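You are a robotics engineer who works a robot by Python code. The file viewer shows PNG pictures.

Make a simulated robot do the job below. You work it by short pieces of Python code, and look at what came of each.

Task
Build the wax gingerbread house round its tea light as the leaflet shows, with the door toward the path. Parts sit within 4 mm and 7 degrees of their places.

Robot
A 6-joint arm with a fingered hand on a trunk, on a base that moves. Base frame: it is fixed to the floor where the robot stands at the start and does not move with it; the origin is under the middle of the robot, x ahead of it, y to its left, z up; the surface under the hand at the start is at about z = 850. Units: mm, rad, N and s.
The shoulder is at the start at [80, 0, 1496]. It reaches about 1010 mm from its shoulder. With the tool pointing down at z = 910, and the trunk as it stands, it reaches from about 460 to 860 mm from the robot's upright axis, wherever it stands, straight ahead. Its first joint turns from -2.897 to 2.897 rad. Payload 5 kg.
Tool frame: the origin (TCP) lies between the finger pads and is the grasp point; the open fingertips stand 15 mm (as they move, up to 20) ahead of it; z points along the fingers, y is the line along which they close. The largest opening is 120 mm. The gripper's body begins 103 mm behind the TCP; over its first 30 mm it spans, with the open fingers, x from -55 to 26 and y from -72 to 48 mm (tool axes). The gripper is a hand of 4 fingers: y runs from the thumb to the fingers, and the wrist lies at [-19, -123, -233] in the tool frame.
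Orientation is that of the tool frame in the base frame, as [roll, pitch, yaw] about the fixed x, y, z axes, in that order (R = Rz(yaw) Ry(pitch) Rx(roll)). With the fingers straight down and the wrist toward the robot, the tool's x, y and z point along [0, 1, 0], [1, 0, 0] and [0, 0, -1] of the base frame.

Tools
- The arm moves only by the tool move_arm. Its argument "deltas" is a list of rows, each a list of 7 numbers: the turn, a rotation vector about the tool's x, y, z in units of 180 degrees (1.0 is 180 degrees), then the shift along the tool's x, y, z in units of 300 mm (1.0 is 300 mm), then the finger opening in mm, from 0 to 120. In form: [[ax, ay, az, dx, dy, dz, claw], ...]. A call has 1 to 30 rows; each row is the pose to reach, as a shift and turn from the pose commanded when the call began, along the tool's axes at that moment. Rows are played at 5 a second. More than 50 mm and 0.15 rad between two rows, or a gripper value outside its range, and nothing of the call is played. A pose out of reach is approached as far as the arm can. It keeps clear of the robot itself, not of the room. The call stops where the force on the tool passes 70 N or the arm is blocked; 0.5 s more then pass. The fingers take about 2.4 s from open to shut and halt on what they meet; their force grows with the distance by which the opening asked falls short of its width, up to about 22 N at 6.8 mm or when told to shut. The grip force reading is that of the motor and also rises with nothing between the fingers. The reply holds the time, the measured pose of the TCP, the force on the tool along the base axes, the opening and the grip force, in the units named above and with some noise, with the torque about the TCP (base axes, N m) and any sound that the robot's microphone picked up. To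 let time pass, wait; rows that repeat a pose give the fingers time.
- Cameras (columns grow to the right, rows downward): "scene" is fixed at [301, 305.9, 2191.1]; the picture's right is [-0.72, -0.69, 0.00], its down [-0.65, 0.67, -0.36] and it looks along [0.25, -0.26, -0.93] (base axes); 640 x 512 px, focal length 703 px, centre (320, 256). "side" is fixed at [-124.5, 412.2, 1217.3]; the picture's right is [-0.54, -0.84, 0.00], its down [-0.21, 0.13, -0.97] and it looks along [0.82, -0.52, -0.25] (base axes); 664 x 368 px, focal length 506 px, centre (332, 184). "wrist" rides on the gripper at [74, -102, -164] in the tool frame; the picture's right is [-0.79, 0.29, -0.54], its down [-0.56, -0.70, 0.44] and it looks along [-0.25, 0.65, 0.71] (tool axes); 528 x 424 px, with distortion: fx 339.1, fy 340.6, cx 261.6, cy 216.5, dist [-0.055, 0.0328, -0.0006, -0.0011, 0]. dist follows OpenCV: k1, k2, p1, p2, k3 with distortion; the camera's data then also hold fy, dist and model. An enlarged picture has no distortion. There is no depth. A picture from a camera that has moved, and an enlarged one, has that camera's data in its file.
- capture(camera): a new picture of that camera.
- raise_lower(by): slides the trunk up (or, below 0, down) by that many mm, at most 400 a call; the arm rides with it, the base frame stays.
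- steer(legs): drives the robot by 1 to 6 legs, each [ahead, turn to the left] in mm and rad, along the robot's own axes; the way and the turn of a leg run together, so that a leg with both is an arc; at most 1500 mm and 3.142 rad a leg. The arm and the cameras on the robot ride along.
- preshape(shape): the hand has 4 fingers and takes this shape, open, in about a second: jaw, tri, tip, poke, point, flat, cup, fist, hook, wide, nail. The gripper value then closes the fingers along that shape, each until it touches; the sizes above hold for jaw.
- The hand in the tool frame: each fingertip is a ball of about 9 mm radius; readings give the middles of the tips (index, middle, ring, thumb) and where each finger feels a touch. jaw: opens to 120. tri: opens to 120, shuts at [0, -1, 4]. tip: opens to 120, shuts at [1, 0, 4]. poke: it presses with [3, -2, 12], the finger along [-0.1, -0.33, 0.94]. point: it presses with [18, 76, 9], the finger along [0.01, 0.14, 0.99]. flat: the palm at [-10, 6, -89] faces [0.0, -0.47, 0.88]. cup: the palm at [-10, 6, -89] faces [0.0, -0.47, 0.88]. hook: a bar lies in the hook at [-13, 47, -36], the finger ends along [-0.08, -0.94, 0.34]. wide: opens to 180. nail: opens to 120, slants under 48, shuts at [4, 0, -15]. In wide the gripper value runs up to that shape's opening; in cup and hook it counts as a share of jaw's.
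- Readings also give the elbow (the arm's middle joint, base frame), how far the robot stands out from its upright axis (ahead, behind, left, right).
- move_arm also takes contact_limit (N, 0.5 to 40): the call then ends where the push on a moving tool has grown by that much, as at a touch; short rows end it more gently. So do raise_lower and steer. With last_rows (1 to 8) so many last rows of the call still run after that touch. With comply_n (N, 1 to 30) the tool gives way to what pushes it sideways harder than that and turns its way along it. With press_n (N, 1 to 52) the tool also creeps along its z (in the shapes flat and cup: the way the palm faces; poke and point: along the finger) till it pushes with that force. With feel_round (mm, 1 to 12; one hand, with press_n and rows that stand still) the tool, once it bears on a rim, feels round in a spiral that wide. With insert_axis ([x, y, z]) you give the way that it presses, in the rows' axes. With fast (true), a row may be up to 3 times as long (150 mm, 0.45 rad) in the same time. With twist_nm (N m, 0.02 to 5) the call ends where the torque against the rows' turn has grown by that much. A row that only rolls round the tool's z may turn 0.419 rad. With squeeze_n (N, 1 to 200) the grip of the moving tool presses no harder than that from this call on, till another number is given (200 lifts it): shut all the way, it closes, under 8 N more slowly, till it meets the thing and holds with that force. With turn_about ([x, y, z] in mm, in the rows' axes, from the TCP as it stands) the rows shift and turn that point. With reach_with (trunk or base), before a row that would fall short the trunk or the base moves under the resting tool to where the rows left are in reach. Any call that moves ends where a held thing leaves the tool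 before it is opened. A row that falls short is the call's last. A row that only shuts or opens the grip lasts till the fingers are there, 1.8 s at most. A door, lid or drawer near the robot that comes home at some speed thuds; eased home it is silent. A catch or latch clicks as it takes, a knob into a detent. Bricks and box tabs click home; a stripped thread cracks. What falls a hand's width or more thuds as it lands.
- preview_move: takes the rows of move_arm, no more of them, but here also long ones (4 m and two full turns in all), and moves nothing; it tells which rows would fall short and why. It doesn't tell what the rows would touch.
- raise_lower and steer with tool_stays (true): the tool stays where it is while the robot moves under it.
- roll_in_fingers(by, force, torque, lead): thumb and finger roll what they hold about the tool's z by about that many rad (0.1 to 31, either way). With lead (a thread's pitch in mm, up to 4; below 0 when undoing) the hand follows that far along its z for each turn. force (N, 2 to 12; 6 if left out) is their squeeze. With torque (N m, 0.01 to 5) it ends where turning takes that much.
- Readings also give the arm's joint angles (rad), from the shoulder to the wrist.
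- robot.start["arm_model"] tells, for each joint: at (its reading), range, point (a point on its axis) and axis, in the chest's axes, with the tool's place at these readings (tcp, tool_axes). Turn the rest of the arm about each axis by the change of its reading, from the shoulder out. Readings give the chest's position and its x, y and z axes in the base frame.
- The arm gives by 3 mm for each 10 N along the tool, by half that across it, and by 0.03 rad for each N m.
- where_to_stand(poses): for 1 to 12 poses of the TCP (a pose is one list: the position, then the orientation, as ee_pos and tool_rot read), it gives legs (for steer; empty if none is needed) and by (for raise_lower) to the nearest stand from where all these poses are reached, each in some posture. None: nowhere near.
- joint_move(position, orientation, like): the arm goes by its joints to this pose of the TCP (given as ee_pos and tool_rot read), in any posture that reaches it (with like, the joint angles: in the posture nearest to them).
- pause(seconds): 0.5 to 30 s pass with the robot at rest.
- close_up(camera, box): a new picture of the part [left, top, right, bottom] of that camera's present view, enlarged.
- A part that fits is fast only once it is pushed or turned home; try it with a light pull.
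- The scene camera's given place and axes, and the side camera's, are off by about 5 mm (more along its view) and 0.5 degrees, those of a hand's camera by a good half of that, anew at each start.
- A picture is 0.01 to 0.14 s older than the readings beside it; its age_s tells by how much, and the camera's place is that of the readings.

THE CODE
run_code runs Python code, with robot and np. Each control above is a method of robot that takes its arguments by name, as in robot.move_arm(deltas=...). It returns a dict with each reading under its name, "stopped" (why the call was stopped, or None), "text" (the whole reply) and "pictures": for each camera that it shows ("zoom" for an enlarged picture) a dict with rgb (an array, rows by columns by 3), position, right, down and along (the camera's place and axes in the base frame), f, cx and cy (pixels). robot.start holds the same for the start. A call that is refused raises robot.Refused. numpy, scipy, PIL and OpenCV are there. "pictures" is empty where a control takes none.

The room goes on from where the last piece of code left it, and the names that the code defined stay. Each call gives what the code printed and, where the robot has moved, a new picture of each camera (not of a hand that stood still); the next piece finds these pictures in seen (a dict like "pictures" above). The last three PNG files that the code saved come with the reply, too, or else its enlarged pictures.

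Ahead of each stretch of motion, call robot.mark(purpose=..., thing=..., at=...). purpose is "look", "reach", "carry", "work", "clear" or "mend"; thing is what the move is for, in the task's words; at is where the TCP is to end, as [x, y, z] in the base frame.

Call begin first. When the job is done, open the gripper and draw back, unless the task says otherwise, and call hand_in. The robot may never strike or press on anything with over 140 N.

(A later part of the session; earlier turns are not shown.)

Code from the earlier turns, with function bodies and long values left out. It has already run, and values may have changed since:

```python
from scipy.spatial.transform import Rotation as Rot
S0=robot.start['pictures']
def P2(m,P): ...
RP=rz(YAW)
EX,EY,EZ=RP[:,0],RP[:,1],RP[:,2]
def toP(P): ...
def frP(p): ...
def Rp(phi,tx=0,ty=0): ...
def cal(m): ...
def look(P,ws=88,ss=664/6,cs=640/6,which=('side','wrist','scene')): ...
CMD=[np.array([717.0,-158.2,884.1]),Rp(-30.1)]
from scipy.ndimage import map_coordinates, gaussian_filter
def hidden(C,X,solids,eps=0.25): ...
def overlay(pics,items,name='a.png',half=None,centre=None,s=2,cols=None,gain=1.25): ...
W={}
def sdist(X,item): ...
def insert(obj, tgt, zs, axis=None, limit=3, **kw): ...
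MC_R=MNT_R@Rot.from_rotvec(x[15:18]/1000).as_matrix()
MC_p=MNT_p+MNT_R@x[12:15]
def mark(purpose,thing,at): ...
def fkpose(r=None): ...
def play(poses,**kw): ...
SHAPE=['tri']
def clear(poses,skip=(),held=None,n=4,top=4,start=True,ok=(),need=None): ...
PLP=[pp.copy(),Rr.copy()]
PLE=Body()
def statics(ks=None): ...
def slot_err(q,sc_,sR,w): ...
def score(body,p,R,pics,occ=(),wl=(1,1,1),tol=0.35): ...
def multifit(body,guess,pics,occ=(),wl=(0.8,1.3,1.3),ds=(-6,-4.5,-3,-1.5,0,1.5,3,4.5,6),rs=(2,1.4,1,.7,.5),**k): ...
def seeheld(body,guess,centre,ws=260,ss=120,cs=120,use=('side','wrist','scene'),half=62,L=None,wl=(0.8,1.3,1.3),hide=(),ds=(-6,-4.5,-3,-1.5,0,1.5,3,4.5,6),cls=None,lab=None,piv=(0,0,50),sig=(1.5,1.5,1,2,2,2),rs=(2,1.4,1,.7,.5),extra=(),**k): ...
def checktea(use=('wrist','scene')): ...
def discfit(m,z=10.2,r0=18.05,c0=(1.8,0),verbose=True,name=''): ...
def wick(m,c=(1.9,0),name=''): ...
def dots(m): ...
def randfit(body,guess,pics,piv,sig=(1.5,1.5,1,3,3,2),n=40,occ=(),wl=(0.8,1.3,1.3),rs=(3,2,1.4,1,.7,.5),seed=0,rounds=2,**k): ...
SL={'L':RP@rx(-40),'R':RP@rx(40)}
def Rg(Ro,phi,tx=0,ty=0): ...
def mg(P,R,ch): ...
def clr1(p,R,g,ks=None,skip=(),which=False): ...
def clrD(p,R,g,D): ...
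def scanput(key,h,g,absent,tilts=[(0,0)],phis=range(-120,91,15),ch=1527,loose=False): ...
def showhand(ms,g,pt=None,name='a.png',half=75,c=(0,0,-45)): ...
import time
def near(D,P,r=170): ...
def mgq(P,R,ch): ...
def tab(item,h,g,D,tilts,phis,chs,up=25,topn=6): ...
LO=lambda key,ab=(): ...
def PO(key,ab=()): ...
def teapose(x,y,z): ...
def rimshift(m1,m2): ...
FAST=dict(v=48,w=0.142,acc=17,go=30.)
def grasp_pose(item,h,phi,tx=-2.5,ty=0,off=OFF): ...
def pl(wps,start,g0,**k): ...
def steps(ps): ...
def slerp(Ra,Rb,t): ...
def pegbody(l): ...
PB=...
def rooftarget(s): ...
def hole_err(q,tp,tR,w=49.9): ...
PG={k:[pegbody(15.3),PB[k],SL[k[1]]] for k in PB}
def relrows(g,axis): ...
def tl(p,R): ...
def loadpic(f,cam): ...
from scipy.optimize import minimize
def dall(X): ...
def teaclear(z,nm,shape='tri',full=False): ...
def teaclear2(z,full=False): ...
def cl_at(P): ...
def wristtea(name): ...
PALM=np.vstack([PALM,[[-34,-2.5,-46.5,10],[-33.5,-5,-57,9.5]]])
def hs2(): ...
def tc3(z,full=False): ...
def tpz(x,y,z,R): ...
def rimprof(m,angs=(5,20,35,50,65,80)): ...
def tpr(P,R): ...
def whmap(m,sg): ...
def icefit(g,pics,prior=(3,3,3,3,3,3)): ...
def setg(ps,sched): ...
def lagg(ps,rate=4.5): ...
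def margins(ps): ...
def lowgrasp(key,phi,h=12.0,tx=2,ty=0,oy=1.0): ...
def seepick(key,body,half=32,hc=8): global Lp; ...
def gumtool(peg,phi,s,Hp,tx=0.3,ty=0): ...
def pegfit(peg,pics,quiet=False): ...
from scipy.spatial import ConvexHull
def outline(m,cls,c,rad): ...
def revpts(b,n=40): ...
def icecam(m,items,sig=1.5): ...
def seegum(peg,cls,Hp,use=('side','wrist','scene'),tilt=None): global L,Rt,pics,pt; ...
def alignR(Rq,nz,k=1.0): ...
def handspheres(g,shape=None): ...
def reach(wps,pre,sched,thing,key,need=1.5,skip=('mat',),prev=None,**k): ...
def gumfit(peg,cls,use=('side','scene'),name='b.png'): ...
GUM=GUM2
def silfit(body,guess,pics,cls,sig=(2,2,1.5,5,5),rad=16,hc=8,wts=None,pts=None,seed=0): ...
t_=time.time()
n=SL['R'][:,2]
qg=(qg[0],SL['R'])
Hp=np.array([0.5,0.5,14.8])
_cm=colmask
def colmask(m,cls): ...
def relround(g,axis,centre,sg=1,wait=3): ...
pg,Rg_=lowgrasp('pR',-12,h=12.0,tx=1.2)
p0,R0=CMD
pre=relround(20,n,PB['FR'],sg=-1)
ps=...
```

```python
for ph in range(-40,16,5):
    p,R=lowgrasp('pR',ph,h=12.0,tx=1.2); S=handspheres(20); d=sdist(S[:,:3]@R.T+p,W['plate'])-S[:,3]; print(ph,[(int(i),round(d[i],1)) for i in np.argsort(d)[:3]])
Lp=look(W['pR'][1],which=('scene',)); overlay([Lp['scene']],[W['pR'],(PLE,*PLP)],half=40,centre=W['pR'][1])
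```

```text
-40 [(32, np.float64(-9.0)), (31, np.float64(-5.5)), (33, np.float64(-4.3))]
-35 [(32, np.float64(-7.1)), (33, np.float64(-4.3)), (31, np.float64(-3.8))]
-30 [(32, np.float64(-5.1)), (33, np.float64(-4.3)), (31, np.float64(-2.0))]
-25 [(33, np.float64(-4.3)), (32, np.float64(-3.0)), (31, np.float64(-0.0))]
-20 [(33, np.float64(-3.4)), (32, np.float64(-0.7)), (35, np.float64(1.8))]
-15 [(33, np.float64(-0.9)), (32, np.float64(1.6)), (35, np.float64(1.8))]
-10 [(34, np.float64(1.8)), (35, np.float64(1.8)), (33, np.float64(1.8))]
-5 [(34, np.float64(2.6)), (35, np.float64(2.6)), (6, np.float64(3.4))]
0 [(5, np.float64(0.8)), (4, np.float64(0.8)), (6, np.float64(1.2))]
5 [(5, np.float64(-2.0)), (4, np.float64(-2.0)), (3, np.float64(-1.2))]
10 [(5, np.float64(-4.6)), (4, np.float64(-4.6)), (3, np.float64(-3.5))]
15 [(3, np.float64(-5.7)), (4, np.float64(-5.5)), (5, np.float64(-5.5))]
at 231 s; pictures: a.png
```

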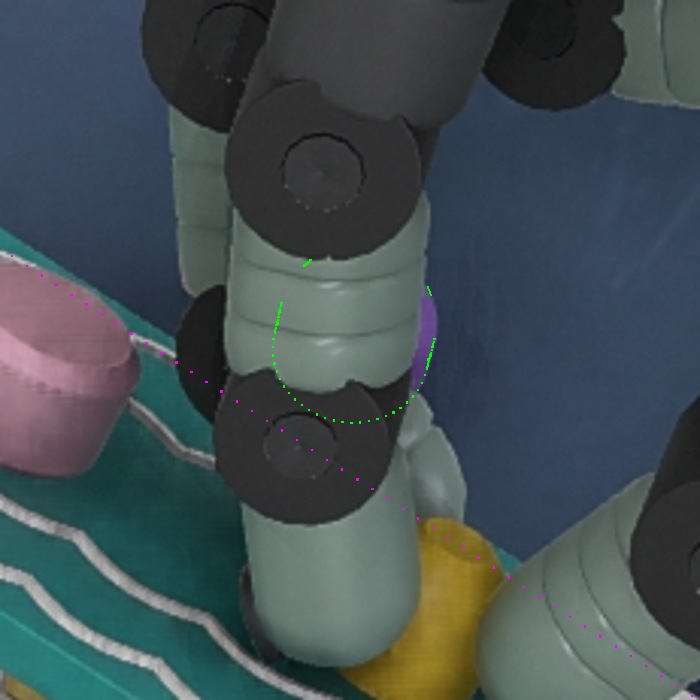

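```python
pg,Rg_=lowgrasp('pR',-6,h=12.3,tx=1.2,ty=2); pg=pg-EY*2
ps=reach([(p0+n*36,slerp(R0,Rg_,0.1),20,20),(frP([-22,-128,80]),slerp(R0,Rg_,0.65),20,30),(pg+[0,0,32]-EY*2.5,slerp(R0,Rg_,0.97),20,18),(pg,Rg_,20)],pre,{0:20},'purple gumdrop','pR',need=3)
mark('clear','yellow gumdrop',ps[5][0]); mark('reach','purple gumdrop',pg)
r=play(ps,squeeze_n=200)
seepick('pR',GUM)
qRF=gumfit('FR','yellow',use=('scene',))
```

```text
clear [('pR', 2.1), ('plate', 5.0), ('gumRF', 7.0), ('gabF', 13.2), ('roofR_', 13.7)]
13 rows, margins 0.23
rows 13 ik [0.0, 0.23, 0.13]
t 234.1 pos [ 597.9 -225.5  876.3] P [  -9.64 -118.92  -10.46] phi -5.76 zdir [-0.019, 0.039, -0.999] F [1.0, 1.6, 3.4] open 20.0 gf 0.0 stopped None
   tips [11.8, 18.9, 5.1] [-10.9, 17.5, 4.0] [-0.1, -21.6, 4.5] chest [0.2, -0.3, 1479.0] ['touch: [[5.9, 21.6, 14.2], [-15.9, 15.3, 13.9], -, -]', "joints allow a turn about the tool's z of: [2.793, -1.396]"]
   err vs cmd [-0.33 -0.26 -0.82] [2.04 1.72 3.45]
   fk err [-0.3  -0.35 -0.4 ] [ 3.06 -0.03  3.67]
elapsed 30.9 TCP over mat fk 11.9 read 11.5 part in tool by fk [2.4  1.04 2.5 ] touch [[6.0, 22.0, 14.0], [-16.0, 15.0, 14.0], None, None]
sil fit [('scene', 148, 0, 174)] [(np.float64(13.7), [-0.3, -0.5, -1.7, 8.7, 2.2]), (np.float64(13.7), [-0.3, -0.4, -1.7, 8.7, 2.2]), (np.float64(13.7), [-0.2, -0.5, -1.7, 8.7, 2.2])]
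FR base (x,slope,normal) [-0.15 -0.69  5.06] axis deg [ 1.4  -5.92] [88.]
at 234 s; pictures: scene, wrist, side, a.png, b.png
```

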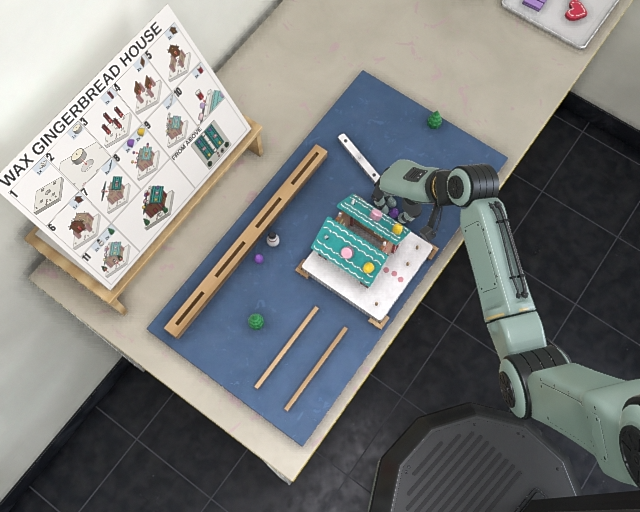

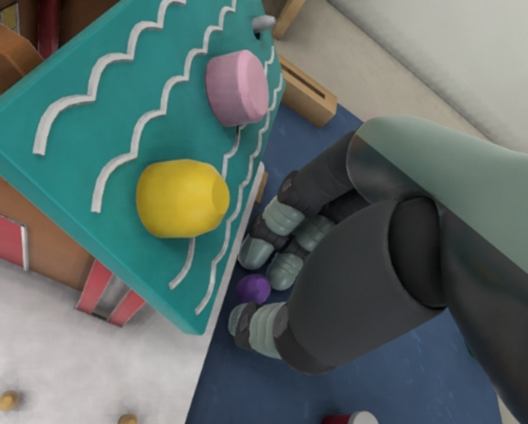

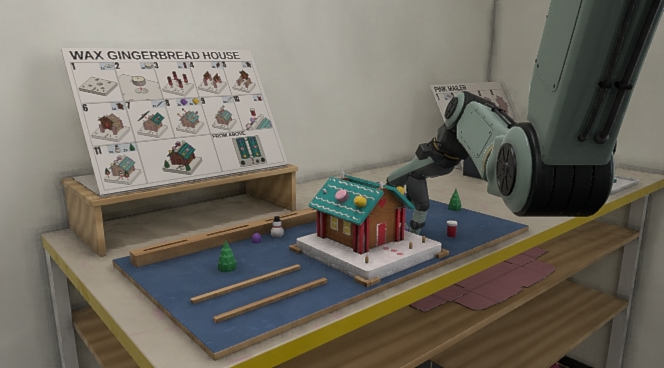

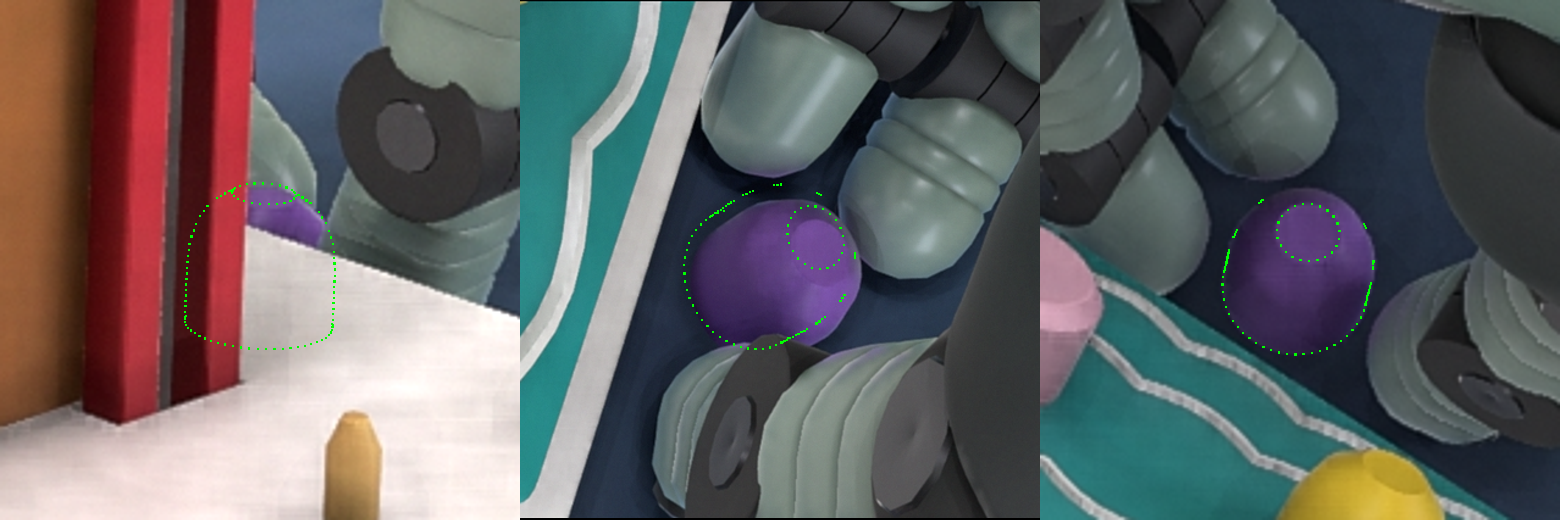

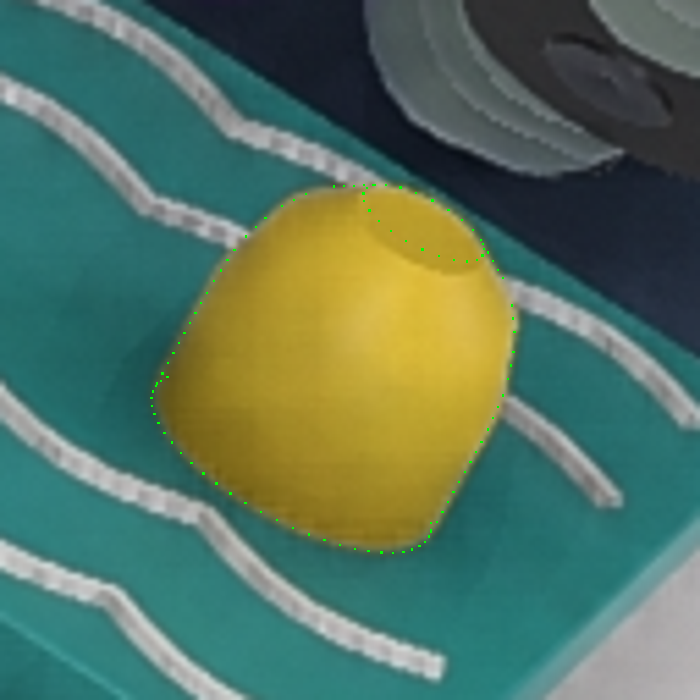

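```python
def wristcam(items,P,ws=400):
    pf,Rf=fkpose(); Lw=look(P,ws=ws,which=('wrist',))['wrist']; Lw['C'],Lw['R']=pf+Rf@MC_p,Rf@MC_R; icecam(Lw,items); return Lw
Lw=wristcam([W['roofR_']],W['gumRF'][1]+EX*15,ws=330)
ms_=look(W['gumRF'][1]+[0,0,6],which=('scene',))['scene']; pp=[ms_,Lw]
qq,_=silfit(GUM,W['gumRF'][1:],pp,'yellow',sig=(1.5,1.5,1,6,6))
print((qq[0]-PB['FR'])@SL['R'],np.degrees(qq[1][:,2]@SL['R'])[:2])
overlay(pp,[(GUM,*qq)],half=18,centre=qq[0]+SL['R'][:,2]*8,gain=1.3)
```

```text
ice cam shift [ 0.73 -0.36  0.8 ] score 112
sil fit [('scene', 110, 0, 173), ('wrist', 142, 0, 201)] [(np.float64(39.1), [-0.2, -0.5, -0.1, 1.2, 1.8]), (np.float64(39.1), [-0.2, -0.5, -0.1, 1.2, 1.8]), (np.float64(39.1), [-0.2, -0.5, -0.1, 1.2, 1.8])]
[-0.16 -0.51  5.91] [ 1.77 -1.24]
at 234 s; pictures: a.png
```

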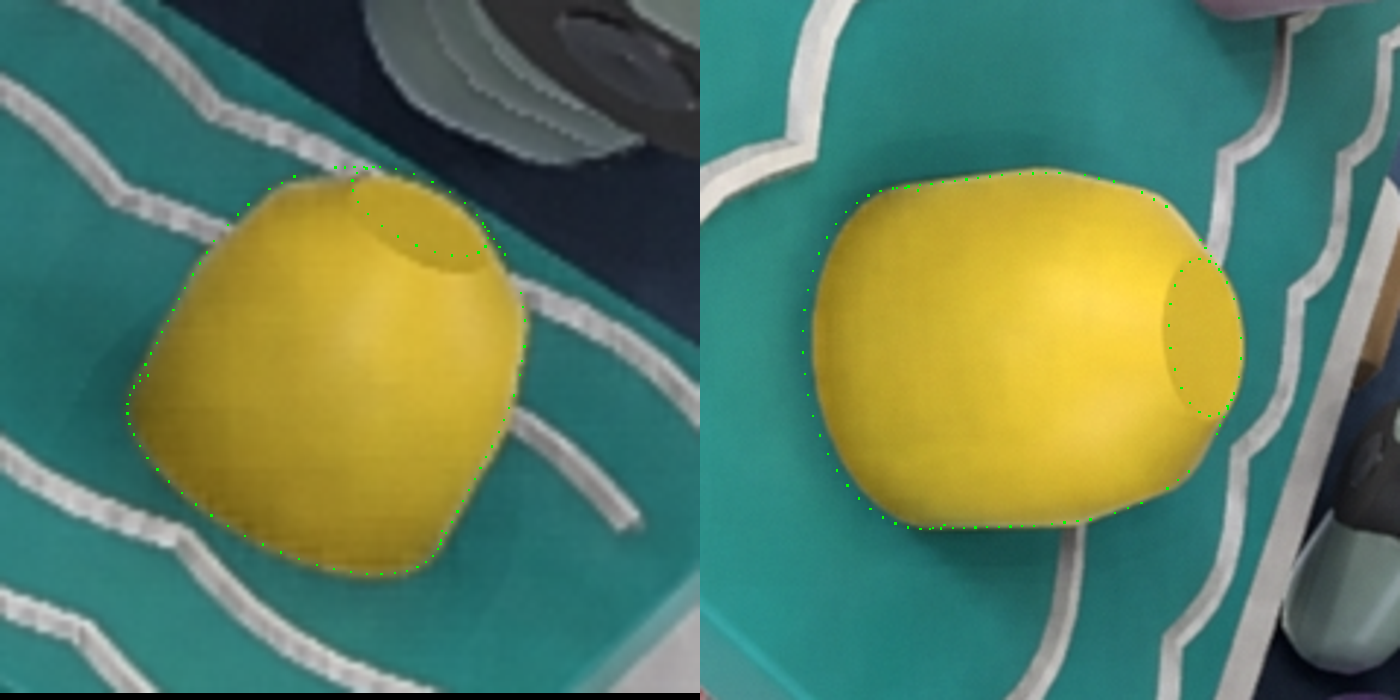

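```python
import inspect
print(FAST)
for k,v in W.items(): print(k,toP(v[1]).round(1))
for k in PB: print(k,toP(PB[k]))
print(SL['R'].T@RP)
```

```text
{'v': 48, 'w': 0.142, 'acc': 17, 'go': 30.0}
rack [0. 0. 0.]
mat [0. 0. 0.]
plate [0. 0. 0.]
stand [0. 0. 0.]
tea [ 0.6 -0.  -5.6]
pM [155.5 126.9 -22. ]
pR [  -8.3 -116.7  -22. ]
chim [ -65.6 -190.2  -22. ]
snow [155.6  78.8 -22.5]
treeL [ 78.7 233.3 -22. ]
treeR [  41.3 -346.7  -22. ]
ridge [ 120.1 -176.8  -21.9]
postBL [50.1 45.5  0.2]
postBR [ 50.4 -44.7   0.2]
postFR [-49.9 -44.4   0.4]
postFL [-49.9  44.9   0.4]
wallR [  0.6 -44.9   0. ]
wallL [ 0.5 44.9  0. ]
gabB [49.8  0.5  0.5]
gabF [-49.9   0.8   0.9]
roofR_ [ -0.8 -39.7  80.6]
roofL_ [-0.  38.6 79.9]
gumLF [-49.5  43.6  88. ]
gumRF [-49.8 -43.1  85.7]
BL [49.6  38.35 80.25]
BR [ 50.03 -38.88  81.09]
FL [-50.35  38.2   80.25]
FR [-49.77 -39.29  81.05]
[[ 1.    0.    0.  ]
 [ 0.    0.77  0.64]
 [ 0.   -0.64  0.77]]
at 234 s; pictures: none, as the robot has not moved
```

```python
p0,R0=CMD[0].copy(),CMD[1].copy()
R1=R0; p1=p0+R0[:,0]*1.9+EZ*0.6
pf,Rf=fkpose(); print(pf-p0, (W['pR'][1]-p1)@R1, (W['pR'][1]-pf)@Rf)
Hp=np.array([0.5,0,13.6]); Hg=(Hp,Rp(0,1.2,2).T@RP)
n=SL['R'][:,2]
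Wp=W.pop('pR')
for phi in (-20,-10,0,10):
    pe,Re=gumtool('BR',phi,20.5,Hp,1.2,2); pa=pe+n*22
    wps=[(p1+EZ*14-EY*1,R1,0,8),(frP([10,-124,75]),slerp(R1,Re,0.55),0,45),(pa,Re,0,18),(pe,Re,0)]
    ps=pl(wps,(p1,R1),0)
    print(phi,len(ps),min(margins(ps)),margins(ps)[-1]); clear(ps[1:],skip=('mat',),held=(GUM,*Hg,12),start=False,top=6)
W['pR']=Wp
steps(ps)
```

```text
[-0.25 -0.39 -0.4 ] [-0.24  0.99 12.97] [ 2.03  1.24 11.99]
-20 10 0.39 0.41
clear [('plate', 6.6), ('held-gabB', 9.0), ('gabB', 11.3), ('held-plate', 13.2), ('roofR_', 13.3), ('held-roofR_', 14.4)]
-10 9 0.39 0.42
clear [('held-gabB', 9.0), ('plate', 10.2), ('gabB', 11.4), ('roofR_', 13.3), ('held-plate', 13.3), ('held-roofR_', 14.4)]
0 9 0.39 0.41
clear [('held-gabB', 9.0), ('plate', 10.4), ('gabB', 11.2), ('held-plate', 13.3), ('roofR_', 13.3), ('held-roofR_', 14.4)]
10 10 0.37 0.38
clear [('plate', 6.5), ('held-gabB', 9.0), ('gabB', 11.4), ('held-plate', 13.2), ('roofR_', 13.3), ('held-roofR_', 14.4)]
   [  -9.1 -117.4   -1.4] d 8 r 0.001 g 0
   [  -6.5 -118.7   14.6] d 16 r 0.056 g 0
   [  -1.6 -120.2   32.5] d 19 r 0.105 g 0
   [   4.9 -121.    54.2] d 23 r 0.129 g 0
   [  14.1 -116.1   74.9] d 23 r 0.129 g 0
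   [  26.3 -104.4   94.2] d 26 r 0.127 g 0
   [ 38.5 -90.  109.1] d 24 r 0.103 g 0
   [ 47.4 -77.3 117.3] d 18 r 0.074 g 0
   [ 50.5 -65.  110.7] d 14 r 0.026 g 0
   [ 50.5 -61.5 106.6] d 5 r 0.000 g 0
at 234 s; pictures: none, as the robot has not moved
```

```python
r=play([(p1,R1,0)]*4,squeeze_n=6)
seepick('pR',GUM)
```

```text
rows 4 ik [0.0, 0.76, 0.01]
t 235.4 pos [ 598.5 -224.4  878.2] P [  -8.9  -117.91   -8.56] phi -5.88 zdir [-0.015, 0.037, -0.999] F [0.8, 0.6, 2.3] open 5.7 gf 6.1 stopped None
   tips [11.7, 13.0, 5.4] [-12.0, 13.8, 4.9] [0.0, -12.7, 4.3] chest [0.1, -0.4, 1478.9] ['mean force: [1.97, -0.45, 3.95]', 'touch: [[6.9, 8.0, 6.2], [-10.0, 9.3, 9.1], -, [1.0, -6.2, 6.4]]', "joints allow a turn about the tool's z of: [2.793, -1.571]"]
   err vs cmd [ 0.33 -1.06  0.41] [ 0.17 -2.35  1.31]
   fk err [-0.32 -0.88  0.21] [ 0.49 -2.05  2.12]
elapsed 32.2 TCP over mat fk 13.2 read 13.4 part in tool by fk [0.98 1.01 3.72] touch [[7.0, 8.0, 6.0], [-10.0, 9.0, 9.0], None, [1.0, -6.0, 6.0]]
at 235 s; pictures: scene, wrist, side, a.png
```

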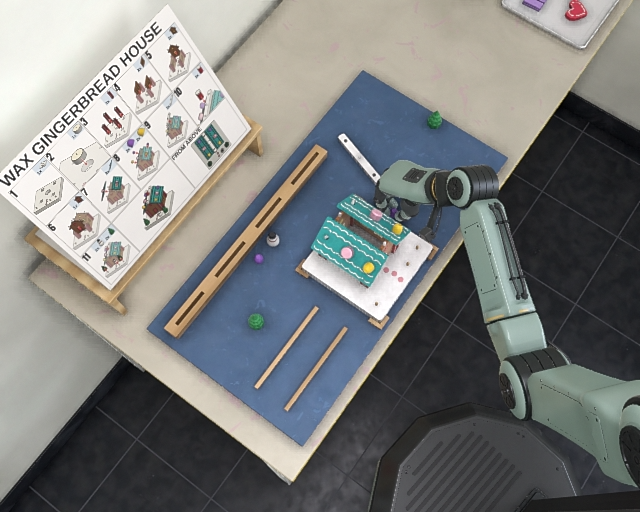

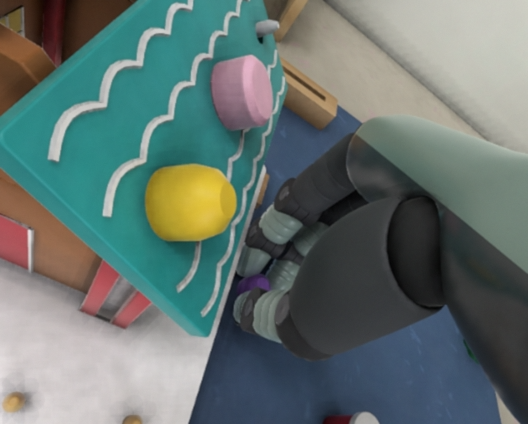

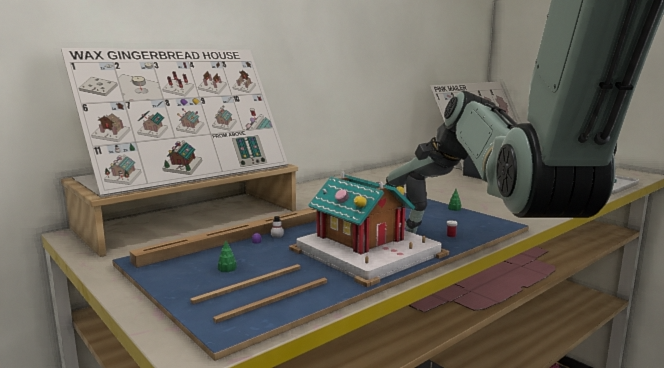

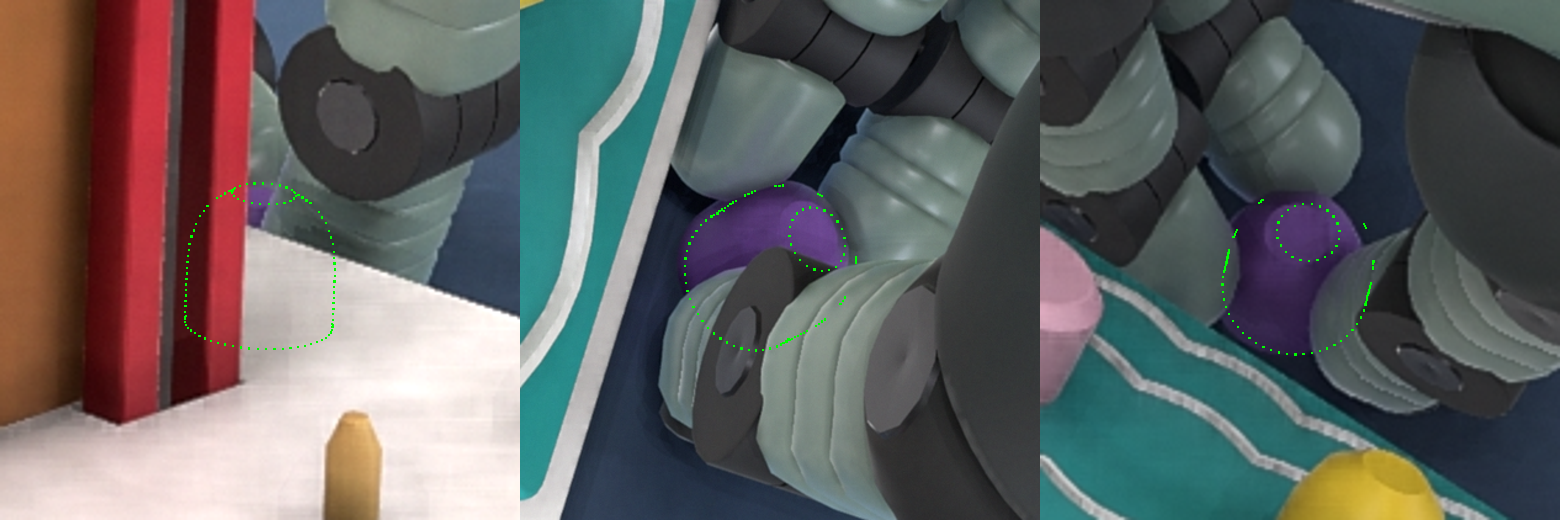

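```python
W.pop('pR')
Hp=np.array([1,1,13.4]); Hg=(Hp,Rp(0,1.2,2).T@RP)
pe,Re=gumtool('BR',-5,20.5,Hp,1.2,2); pa=pe+n*22
wps=[(p1+EZ*14-EY*1,R1,0,8),(frP([10,-124,75]),slerp(R1,Re,0.55),0,45),(pa,Re,0,18),(pe,Re,0)]
ps=pl(wps,(p1,R1),0); clear(ps[1:],skip=('mat',),held=(GUM,*Hg,12),start=False,top=6,need=3)
mark('carry','purple gumdrop',pe-n*15)
r=play(ps)
qg=seegum('BR','purple',Hp)
```

```text
clear [('held-gabB', 9.0), ('plate', 10.2), ('gabB', 11.1), ('held-plate', 12.9), ('roofR_', 13.1), ('held-roofR_', 14.4)]
rows 9 ik [0.0, 0.39, 0.1]
t 237.6 pos [ 648.1 -159.7  991.3] P [ 49.05 -60.56 104.54] phi -2.94 zdir [-0.018, 0.673, -0.74] F [0.2, 0.0, -0.2] open 5.3 gf 4.6 stopped None
   tips [10.5, 12.9, 4.5] [-11.2, 13.1, 5.1] [0.0, -12.7, 4.3] chest [0.6, -0.7, 1478.9] ['touch: [[7.1, 6.3, 6.7], [-6.0, 8.3, 5.9], -, [2.0, -6.3, 5.8]]', "joints allow a turn about the tool's z of: [1.571, -0.698]"]
   err vs cmd [-0.29  1.13 -1.6 ] [ 3.25 -0.37  1.41]
   fk err [-1.35  1.02 -2.6 ] [ 2.83  0.46 -0.97]
ice cam shift [-13.88   2.48   0.06] score 119
sil fit [('side', 33, 0, 118), ('wrist', 8, 42, 133), ('scene', 49, 5, 132)] [(np.float64(134.4), [5.0, 4.0, 2.3, -0.0, 7.3]), (np.float64(134.4), [4.9, 4.0, 2.3, 0.1, 7.3]), (np.float64(134.4), [5.0, 4.0, 2.3, -0.3, 7.1])]
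base vs peg (x,slope,normal) [-9.93  4.63 18.66] axis [ 7.19 -0.78] in tool [ 5.09  5.91 11.1 ] elapsed 34.4
at 238 s; pictures: scene, wrist, side, a.png
```

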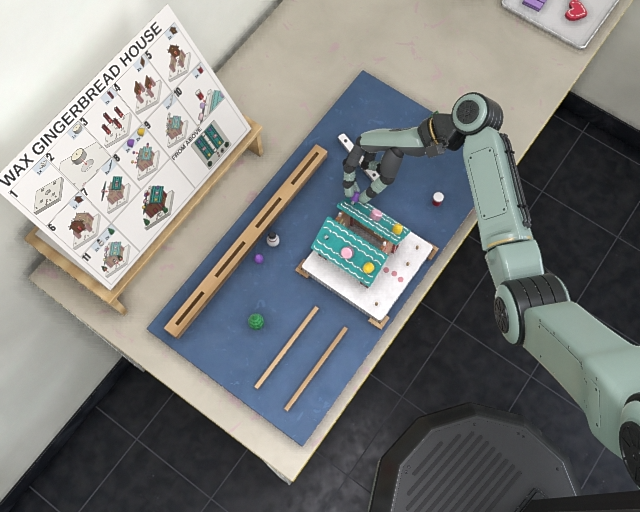

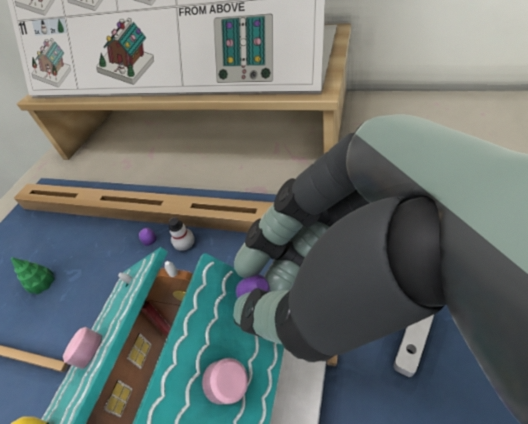

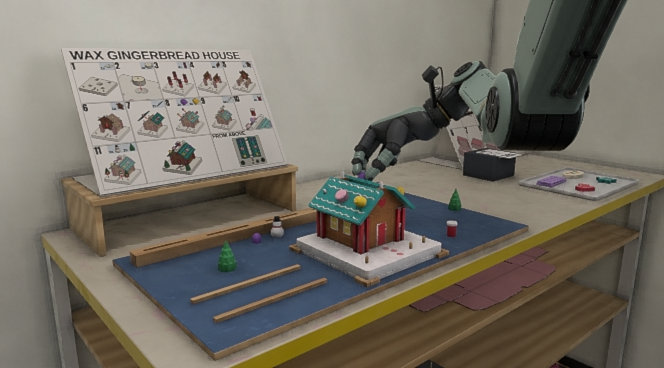

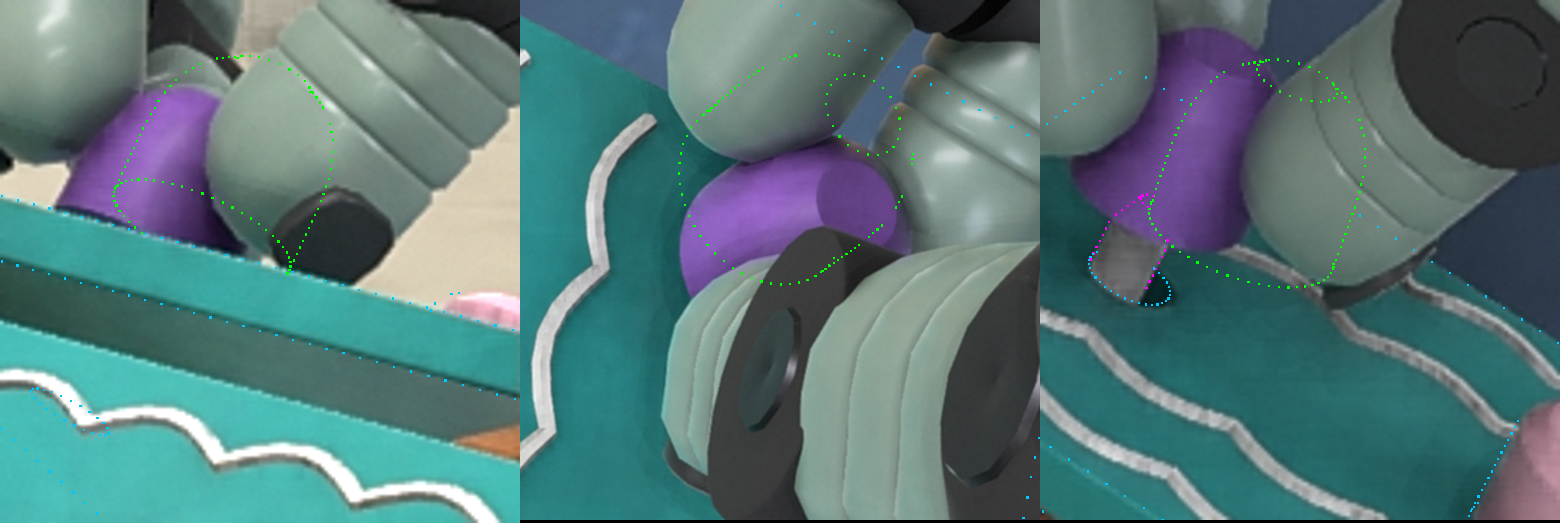

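```python
pf,Rf=fkpose(); Ro=SL['R']; c=pf+Rf@Hp
L=look(c+Ro[:,2]*3,ws=110); L['wrist']['C'],L['wrist']['R']=pf+Rf@MC_p,Rf@MC_R
for use in [('side','scene'),('side','wrist','scene')]:
    qq,O=silfit(GUM,(c,Rf@Hg[1]),[L[k] for k in use],'purple')
    print('base vs peg',(qq[0]-PB['BR'])@Ro,'axis',np.degrees(qq[1][:,2]@Ro)[:2],'in tool',(qq[0]-pf)@Rf)
    if len(use)==2: q2=qq
overlay([L[k] for k in('side','wrist','scene')],[(GUM,*q2),PG['BR'],W['roofR_']],half=24,centre=c+Ro[:,2]*2,gain=1.5)
```

```text
sil fit [('side', 46, 1, 138), ('scene', 54, 0, 172)] [(np.float64(58.7), [1.7, 1.4, -2.4, 0.4, 0.9]), (np.float64(58.7), [1.7, 1.4, -2.4, 0.3, 1.0]), (np.float64(58.7), [1.7, 1.4, -2.4, 0.4, 0.9])]
base vs peg [ 0.51  0.41 15.48] axis [ 0.87 -0.6 ] in tool [ 2.33  2.78 15.79]
sil fit [('side', 45, 3, 138), ('wrist', 13, 3, 133), ('scene', 52, 0, 172)] [(np.float64(91.4), [1.9, 1.0, -2.3, -1.6, -0.2]), (np.float64(91.4), [1.9, 1.0, -2.3, -1.6, -0.2]), (np.float64(91.4), [1.9, 1.0, -2.3, -1.6, -0.1])]
base vs peg [ 0.64 -0.02 15.59] axis [-0.06  1.44] in tool [ 1.91  2.94 15.67]
at 238 s; pictures: a.png
```

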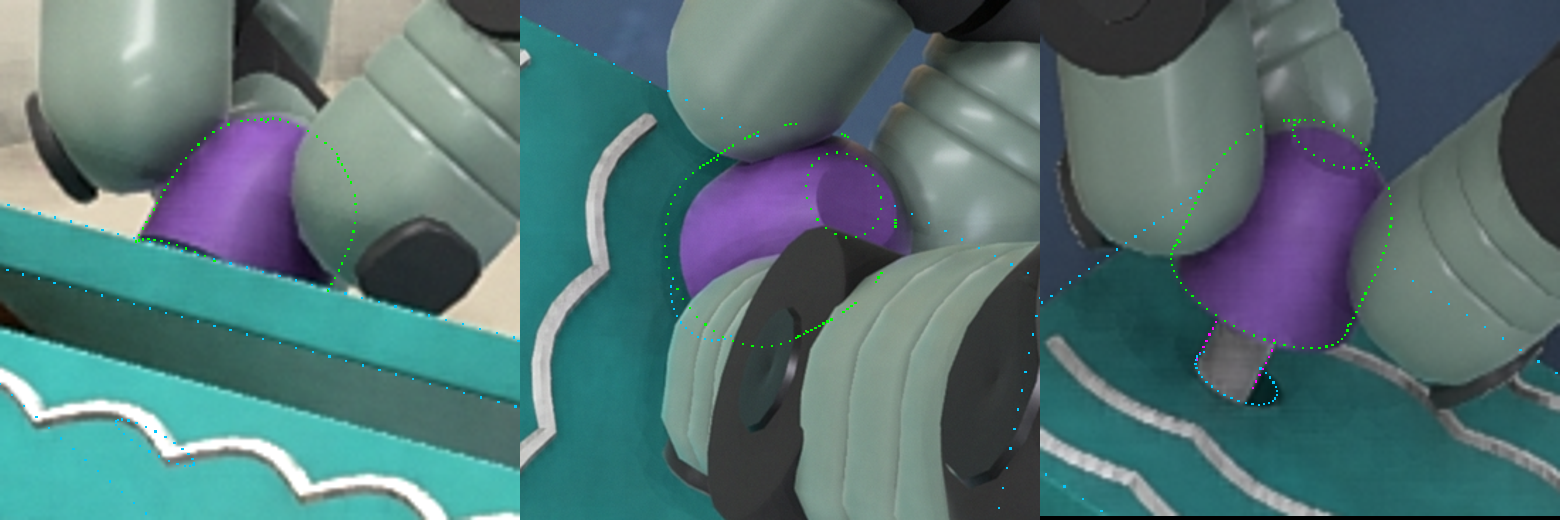

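```python
qg=(PB['BR']+Ro@np.array([0.55,0.3,15.5]),Ro)
r=insert(qg,(PB['BR'],SL['R']),[14.4,11.5,8,6,4.9],axis=n,limit=3)
pf,Rf=fkpose(); c=PB['BR']+n*7
L=look(c+Ro[:,2]*8,ws=110); L['wrist']['C'],L['wrist']['R']=pf+Rf@MC_p,Rf@MC_R
qq,O=silfit(GUM,(c,Ro),[L[k] for k in ('side','scene')],'purple')
print('base vs peg',(qq[0]-PB['BR'])@Ro,'axis',np.degrees(qq[1][:,2]@Ro)[:2],'in tool',(qq[0]-pf)@Rf)
overlay([L[k] for k in('side','wrist','scene')],[(GUM,*qq),PG['BR'],W['roofR_']],half=24,centre=c+Ro[:,2]*6,gain=1.5)
```

```text
rows 5 ik [0.0, 0.41, 0.01]
t 239.0 pos [ 645.7 -154.5  982.2] P [ 47.38 -55.08  95.44] phi -2.94 zdir [-0.018, 0.673, -0.74] F [0.5, -0.4, -0.5] open 5.4 gf 4.0 stopped None
   tips [10.5, 12.9, 4.5] [-11.2, 13.1, 5.1] [0.0, -12.7, 4.3] chest [0.7, -0.7, 1478.9] ['touch: [[7.0, 6.6, 5.9], [-6.3, 7.9, 5.9], -, [-0.1, -6.5, 6.4]]', "joints allow a turn about the tool's z of: [1.571, -0.698]"]
   err vs cmd [-1.25 -0.11 -2.38] [ 3.25 -0.37  1.41]
   fk err [-0.98 -0.07 -2.12] [ 1.87  0.92 -0.47]
sil fit [('side', 23, 0, 62), ('scene', 68, 0, 173)] [(np.float64(40.7), [0.0, 1.0, -1.3, 6.7, 4.9]), (np.float64(40.7), [0.0, 1.0, -1.3, 6.8, 4.9]), (np.float64(41.1), [0.4, -0.5, -1.0, 0.5, 0.1])]
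base vs peg [0.05 1.01 5.65] axis [ 4.88 -6.71] in tool [ 3.73  2.4  16.14]
at 239 s; pictures: scene, wrist, side, a.png
```

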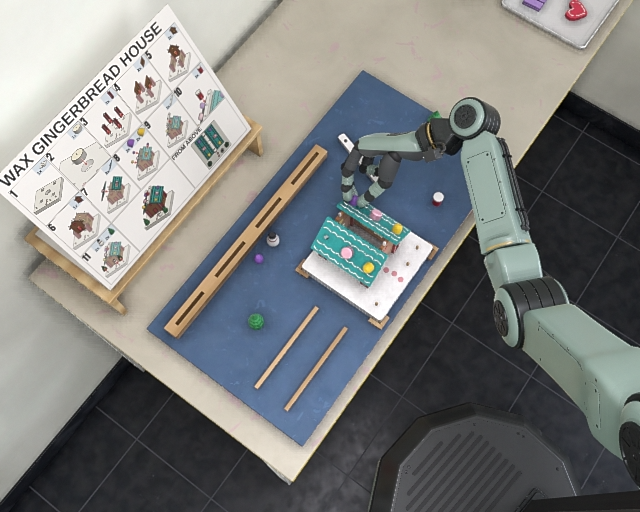

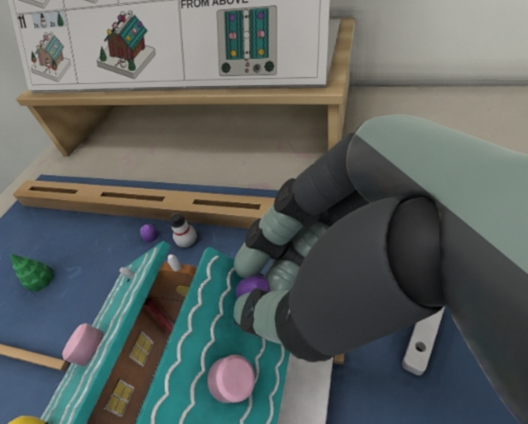

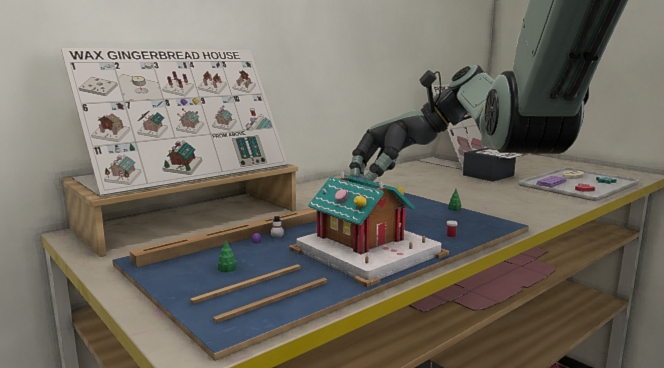

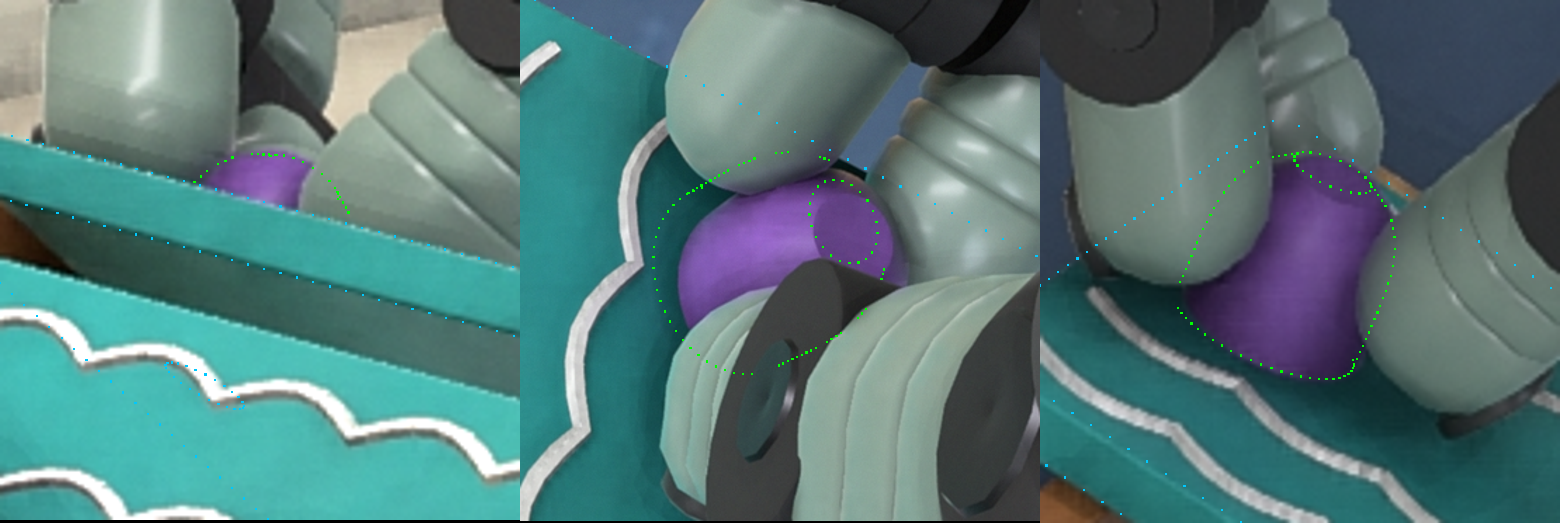

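```python
print(PALM)
Dm={k:v for k,v in W.items() if k not in('pM','mat')}
for sh,g in (('tri',19),('tip',24)):
    SHAPE[0]=sh; print(sh)
    tab(W['pM'],8.7,g,Dm,[(tx,ty) for tx in(-12,-6,0,6,12) for ty in(-25,-15,0,15,25)],range(-150,130,10),[1479],topn=14)
SHAPE[0]='tri'
```

```text
[[ -40.    -35.   -124.49   12.  ]
 [ -40.    -20.   -116.48   12.  ]
 [ -40.     -5.   -108.47   12.  ]
 [ -40.     10.   -100.46   12.  ]
 [ -40.     25.    -92.45   12.  ]
 [ -27.    -35.   -124.49   12.  ]
 [ -27.    -20.   -116.48   12.  ]
 [ -27.     -5.   -108.47   12.  ]
 [ -27.     10.   -100.46   12.  ]
 [ -27.     25.    -92.45   12.  ]
 [ -14.    -35.   -124.49   12.  ]
 [ -14.    -20.   -116.48   12.  ]
 [ -14.     -5.   -108.47   12.  ]
 [ -14.     10.   -100.46   12.  ]
 [ -14.     25.    -92.45   12.  ]
 [   0.    -35.   -124.49   12.  ]
 [   0.    -20.   -116.48   12.  ]
 [   0.     -5.   -108.47   12.  ]
 [   0.     10.   -100.46   12.  ]
 [   0.     25.    -92.45   12.  ]
 [  12.    -35.   -124.49   12.  ]
 [  12.    -20.   -116.48   12.  ]
 [  12.     -5.   -108.47   12.  ]
 [  12.     10.   -100.46   12.  ]
 [  12.     25.    -92.45   12.  ]
 [ -34.     -2.5   -46.5    10.  ]
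 [ -33.5    -5.    -57.      9.5 ]]
tri
     4.0 snow     phi -100 tilt (-12, 25) [0.47]
     3.9 snow     phi -110 tilt (-6, 25) [0.42]
     3.4 rack     phi   90 tilt (6, -25) [0.6]
     3.3 snow     phi  100 tilt (12, -25) [0.55]
     2.7 rack     phi   90 tilt (12, -15) [0.54]
     2.6 rack     phi -130 tilt (12, 25) [0.38]
     2.6 rack     phi   90 tilt (12, -25) [0.63]
     2.5 snow     phi  -90 tilt (-12, 25) [0.57]
     2.4 snow     phi -120 tilt (6, 25) [0.41]
     2.3 snow     phi   90 tilt (6, -15) [0.53]
     2.2 snow     phi -100 tilt (-12, 15) [0.43]
     1.9 snow     phi  100 tilt (12, -15) [0.49]
     1.9 rack     phi   80 tilt (-6, -25) [0.64]
     1.7 rack     phi -120 tilt (0, 25) [0.39]
tip
     6.7 rack     phi   70 tilt (6, -25) [0.76]
     6.3 snow     phi   70 tilt (6, -15) [0.65]
     6.2 snow     phi   80 tilt (12, -25) [0.7]
     5.9 rack     phi   70 tilt (12, -15) [0.64]
     5.9 snow     phi   80 tilt (12, -15) [0.59]
     5.9 rack     phi   70 tilt (12, -25) [0.76]
     5.8 snow     phi   70 tilt (0, -25) [0.76]
     5.3 rack     phi   60 tilt (-12, -15) [0.75]
     5.0 rack     phi   60 tilt (-6, -25) [0.86]
     4.9 snow     phi   70 tilt (0, -15) [0.65]
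     4.7 snow     phi -100 tilt (-12, 25) [0.47]
     4.6 rack     phi   60 tilt (-6, -15) [0.74]
     4.6 snow     phi   90 tilt (12, -25) [0.63]
     4.5 snow     phi   70 tilt (-6, -25) [0.75]
at 239 s; pictures: none, as the robot has not moved
```

```python
SHAPE[0]='tip'
tab(W['pM'],8.7,24,Dm,[(tx,ty) for tx in(-6,-3,0,3) for ty in(15,20,25,30)],range(-125,-85,5),[1479],topn=14)
CS={c:cal(dict(S0[c],cam=c))['C'] for c in('side','scene')}
def armspheres(p,R,g):
    S=handspheres(g); X=S[:,:3]@R.T+p; wr=p+R@np.array([-19,-123,-233.]); 
    return X,S[:,3]
def vis(body,q,p,R,g,others=()):
    X,rr=armspheres(p,R,g); out=[]
    for c,C in list(CS.items())+[('wrist',p+R@MC_p)]:
        P,_=body.samples((C-q[0])@q[1]); P=P@q[1].T+q[0]; d=C-P; Ln=np.linalg.norm(d,axis=1); d/=Ln[:,None]
        t=((X[None]-P[:,None])*d[:,None]).sum(2); D2=((X[None]-P[:,None])**2).sum(2)-t**2
        hid=((D2<rr**2)&(t>0)&(t<Ln[:,None]-30)).any(1)
        for b2,p2,R2 in others: hid|=hidden((C-p2)@R2,(P-p2)@R2,b2.solids)
        out.append(round(1-hid.mean(),2))
    return out
Hp=np.array([0,0,13.5])
for phi in range(-130,31,15):
    Ro=SL['L']; R=Rg(Ro,phi,0,25); q=(PB['BL']+Ro[:,2]*19,Ro); P=q[0]+Ro[:,2]*8.7-R@[0,-1,4.3]
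    print(phi,vis(GUM,q,P,R,10),round(mgq(P,R,1479),2),clrD(P-Ro[:,2]*13,R,24,{k:v for k,v in W.items() if k!='roofL_'}),round(clrD(P-Ro[:,2]*13,R,24,{'r':W['roofL_']})[0],1))
SHAPE[0]='tri'
```

```text
5.7 rack     phi -110 tilt (-6, 30) [0.45]
     5.1 snow     phi -110 tilt (-3, 30) [0.47]
     5.0 rack     phi -115 tilt (0, 30) [0.45]
     4.8 snow     phi -110 tilt (-3, 25) [0.43]
     4.6 snow     phi -115 tilt (3, 30) [0.46]
     4.5 snow     phi -105 tilt (-6, 30) [0.49]
     4.4 rack     phi -110 tilt (-6, 25) [0.42]
     4.4 rack     phi -115 tilt (-3, 30) [0.43]
     4.1 snow     phi -115 tilt (3, 25) [0.43]
     4.1 snow     phi -110 tilt (0, 30) [0.49]
     3.8 rack     phi -120 tilt (3, 30) [0.43]
     3.8 snow     phi -105 tilt (-6, 25) [0.46]
     3.8 snow     phi -105 tilt (-3, 30) [0.51]
     3.7 rack     phi -115 tilt (0, 25) [0.41]
-130 [np.float64(0.0), np.float64(0.8), np.float64(0.6)] 0.07 (np.float64(5.574914017100539), 'gabB') -0.3
-115 [np.float64(0.0), np.float64(0.56), np.float64(0.6)] 0.22 (np.float64(5.626209335061532), 'gabB') -0.3
-100 [np.float64(0.19), np.float64(0.35), np.float64(0.6)] 0.4 (np.float64(5.665231942708331), 'gabB') -0.3
-85 [np.float64(0.76), np.float64(0.0), np.float64(0.6)] 0.58 (np.float64(5.642128118825525), 'gabB') -0.2
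-70 [np.float64(0.69), np.float64(0.0), np.float64(0.6)] 0.76 (np.float64(5.634826170182649), 'gabB') -0.2
-55 [np.float64(0.34), np.float64(0.0), np.float64(0.6)] 0.72 (np.float64(5.644610005889106), 'gabB') -0.2
-40 [np.float64(0.17), np.float64(0.0), np.float64(0.6)] 0.64 (np.float64(5.661266966226748), 'gabB') -0.2
-25 [np.float64(0.12), np.float64(0.0), np.float64(0.59)] 0.61 (np.float64(7.4402614536565395), 'gabB') -0.2
-10 [np.float64(0.47), np.float64(0.0), np.float64(0.6)] 0.62 (np.float64(9.123765727501045), 'gabB') -0.2
5 [np.float64(0.64), np.float64(0.0), np.float64(0.6)] 0.54 (np.float64(9.328673233136143), 'gabB') -0.2
20 [np.float64(0.7), np.float64(0.0), np.float64(0.59)] 0.37 (np.float64(8.04101986267835), 'gabB') -0.2
at 239 s; pictures: none, as the robot has not moved
```

```python
SHAPE[0]='tip'
for tx,ty in((4,-18),(-2,25)):
  print(tx,ty)
  for phi in range(-130,91,10):
    Ro=SL['L']; R=Rg(Ro,phi,tx,ty); q=(PB['BL']+Ro[:,2]*19,Ro); P=q[0]+Ro[:,2]*8.7-R@[0,-1,4.3]
    c=clrD(P-Ro[:,2]*13,R,24,{k:v for k,v in W.items() if k!='roofL_'})
    print(phi,[float(a) for a in vis(GUM,q,P,R,10)],round(mgq(P,R,1479),2),round(c[0],1),c[1])
SHAPE[0]='tri'
```

```text
4 -18
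-130 [0.79, 0.0, 0.66] -1 3.9 gabB
-120 [0.75, 0.0, 0.65] -1 3.9 gabB
-110 [0.75, 0.0, 0.66] -1 3.9 gabB
-100 [0.8, 0.0, 0.65] -1 3.9 gabB
-90 [0.78, 0.0, 0.65] 0.02 3.8 gabB
-80 [0.76, 0.0, 0.66] 0.09 3.8 gabB
-70 [0.73, 0.27, 0.66] 0.17 3.8 gabB
-60 [0.69, 0.37, 0.66] 0.26 3.8 gabB
-50 [0.65, 0.3, 0.66] 0.35 3.8 gabB
-40 [0.6, 0.26, 0.65] 0.44 4.9 gabB
-30 [0.5, 0.3, 0.67] 0.52 7.1 gabB
-20 [0.25, 0.43, 0.66] 0.6 7.8 gabB
-10 [0.05, 0.56, 0.66] 0.67 8.9 gabB
0 [0.12, 0.69, 0.67] 0.72 9.0 gabB
10 [0.29, 0.7, 0.65] 0.75 9.1 gabB
20 [0.38, 0.71, 0.66] 0.75 8.3 gabB
30 [0.62, 0.69, 0.66] 0.72 6.9 gabB
40 [0.73, 0.66, 0.66] 0.66 4.9 gabB
50 [0.79, 0.65, 0.66] 0.59 4.2 gabB
60 [0.74, 0.42, 0.66] 0.5 4.2 gabB
70 [0.67, 0.0, 0.65] 0.4 4.3 gabB
80 [0.75, 0.0, 0.67] 0.3 4.3 gabB
90 [0.79, 0.0, 0.65] 0.2 4.3 gabB
-2 25
-130 [0.0, 0.79, 0.62] 0.05 4.9 gabB
-120 [0.0, 0.61, 0.62] 0.15 4.9 gabB
-110 [0.0, 0.53, 0.62] 0.26 4.9 gabB
-100 [0.13, 0.33, 0.62] 0.38 5.0 gabB
-90 [0.54, 0.03, 0.62] 0.51 5.0 gabB
-80 [0.74, 0.0, 0.63] 0.64 5.0 gabB
-70 [0.69, 0.0, 0.62] 0.76 5.0 gabB
-60 [0.51, 0.0, 0.63] 0.78 5.0 gabB
-50 [0.31, 0.0, 0.62] 0.7 5.0 gabB
-40 [0.17, 0.0, 0.63] 0.65 5.0 gabB
-30 [0.0, 0.0, 0.62] 0.61 6.4 gabB
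-20 [0.22, 0.0, 0.62] 0.6 8.1 gabB
-10 [0.49, 0.0, 0.63] 0.61 9.1 gabB
0 [0.63, 0.0, 0.62] 0.64 9.1 gabB
10 [0.66, 0.0, 0.63] 0.52 9.1 gabB
20 [0.71, 0.0, 0.62] 0.4 8.2 gabB
30 [0.73, 0.2, 0.63] 0.3 6.6 gabB
40 [0.76, 0.43, 0.62] 0.21 4.7 gabB
50 [0.78, 0.4, 0.63] 0.13 4.6 gabB
60 [0.73, 0.56, 0.62] 0.07 4.6 gabB
70 [0.74, 0.76, 0.63] 0.02 4.6 gabB
80 [0.78, 0.73, 0.62] -1 4.5 gabB
90 [0.78, 0.71, 0.62] -1 4.5 gabB
at 239 s; pictures: none, as the robot has not moved
```

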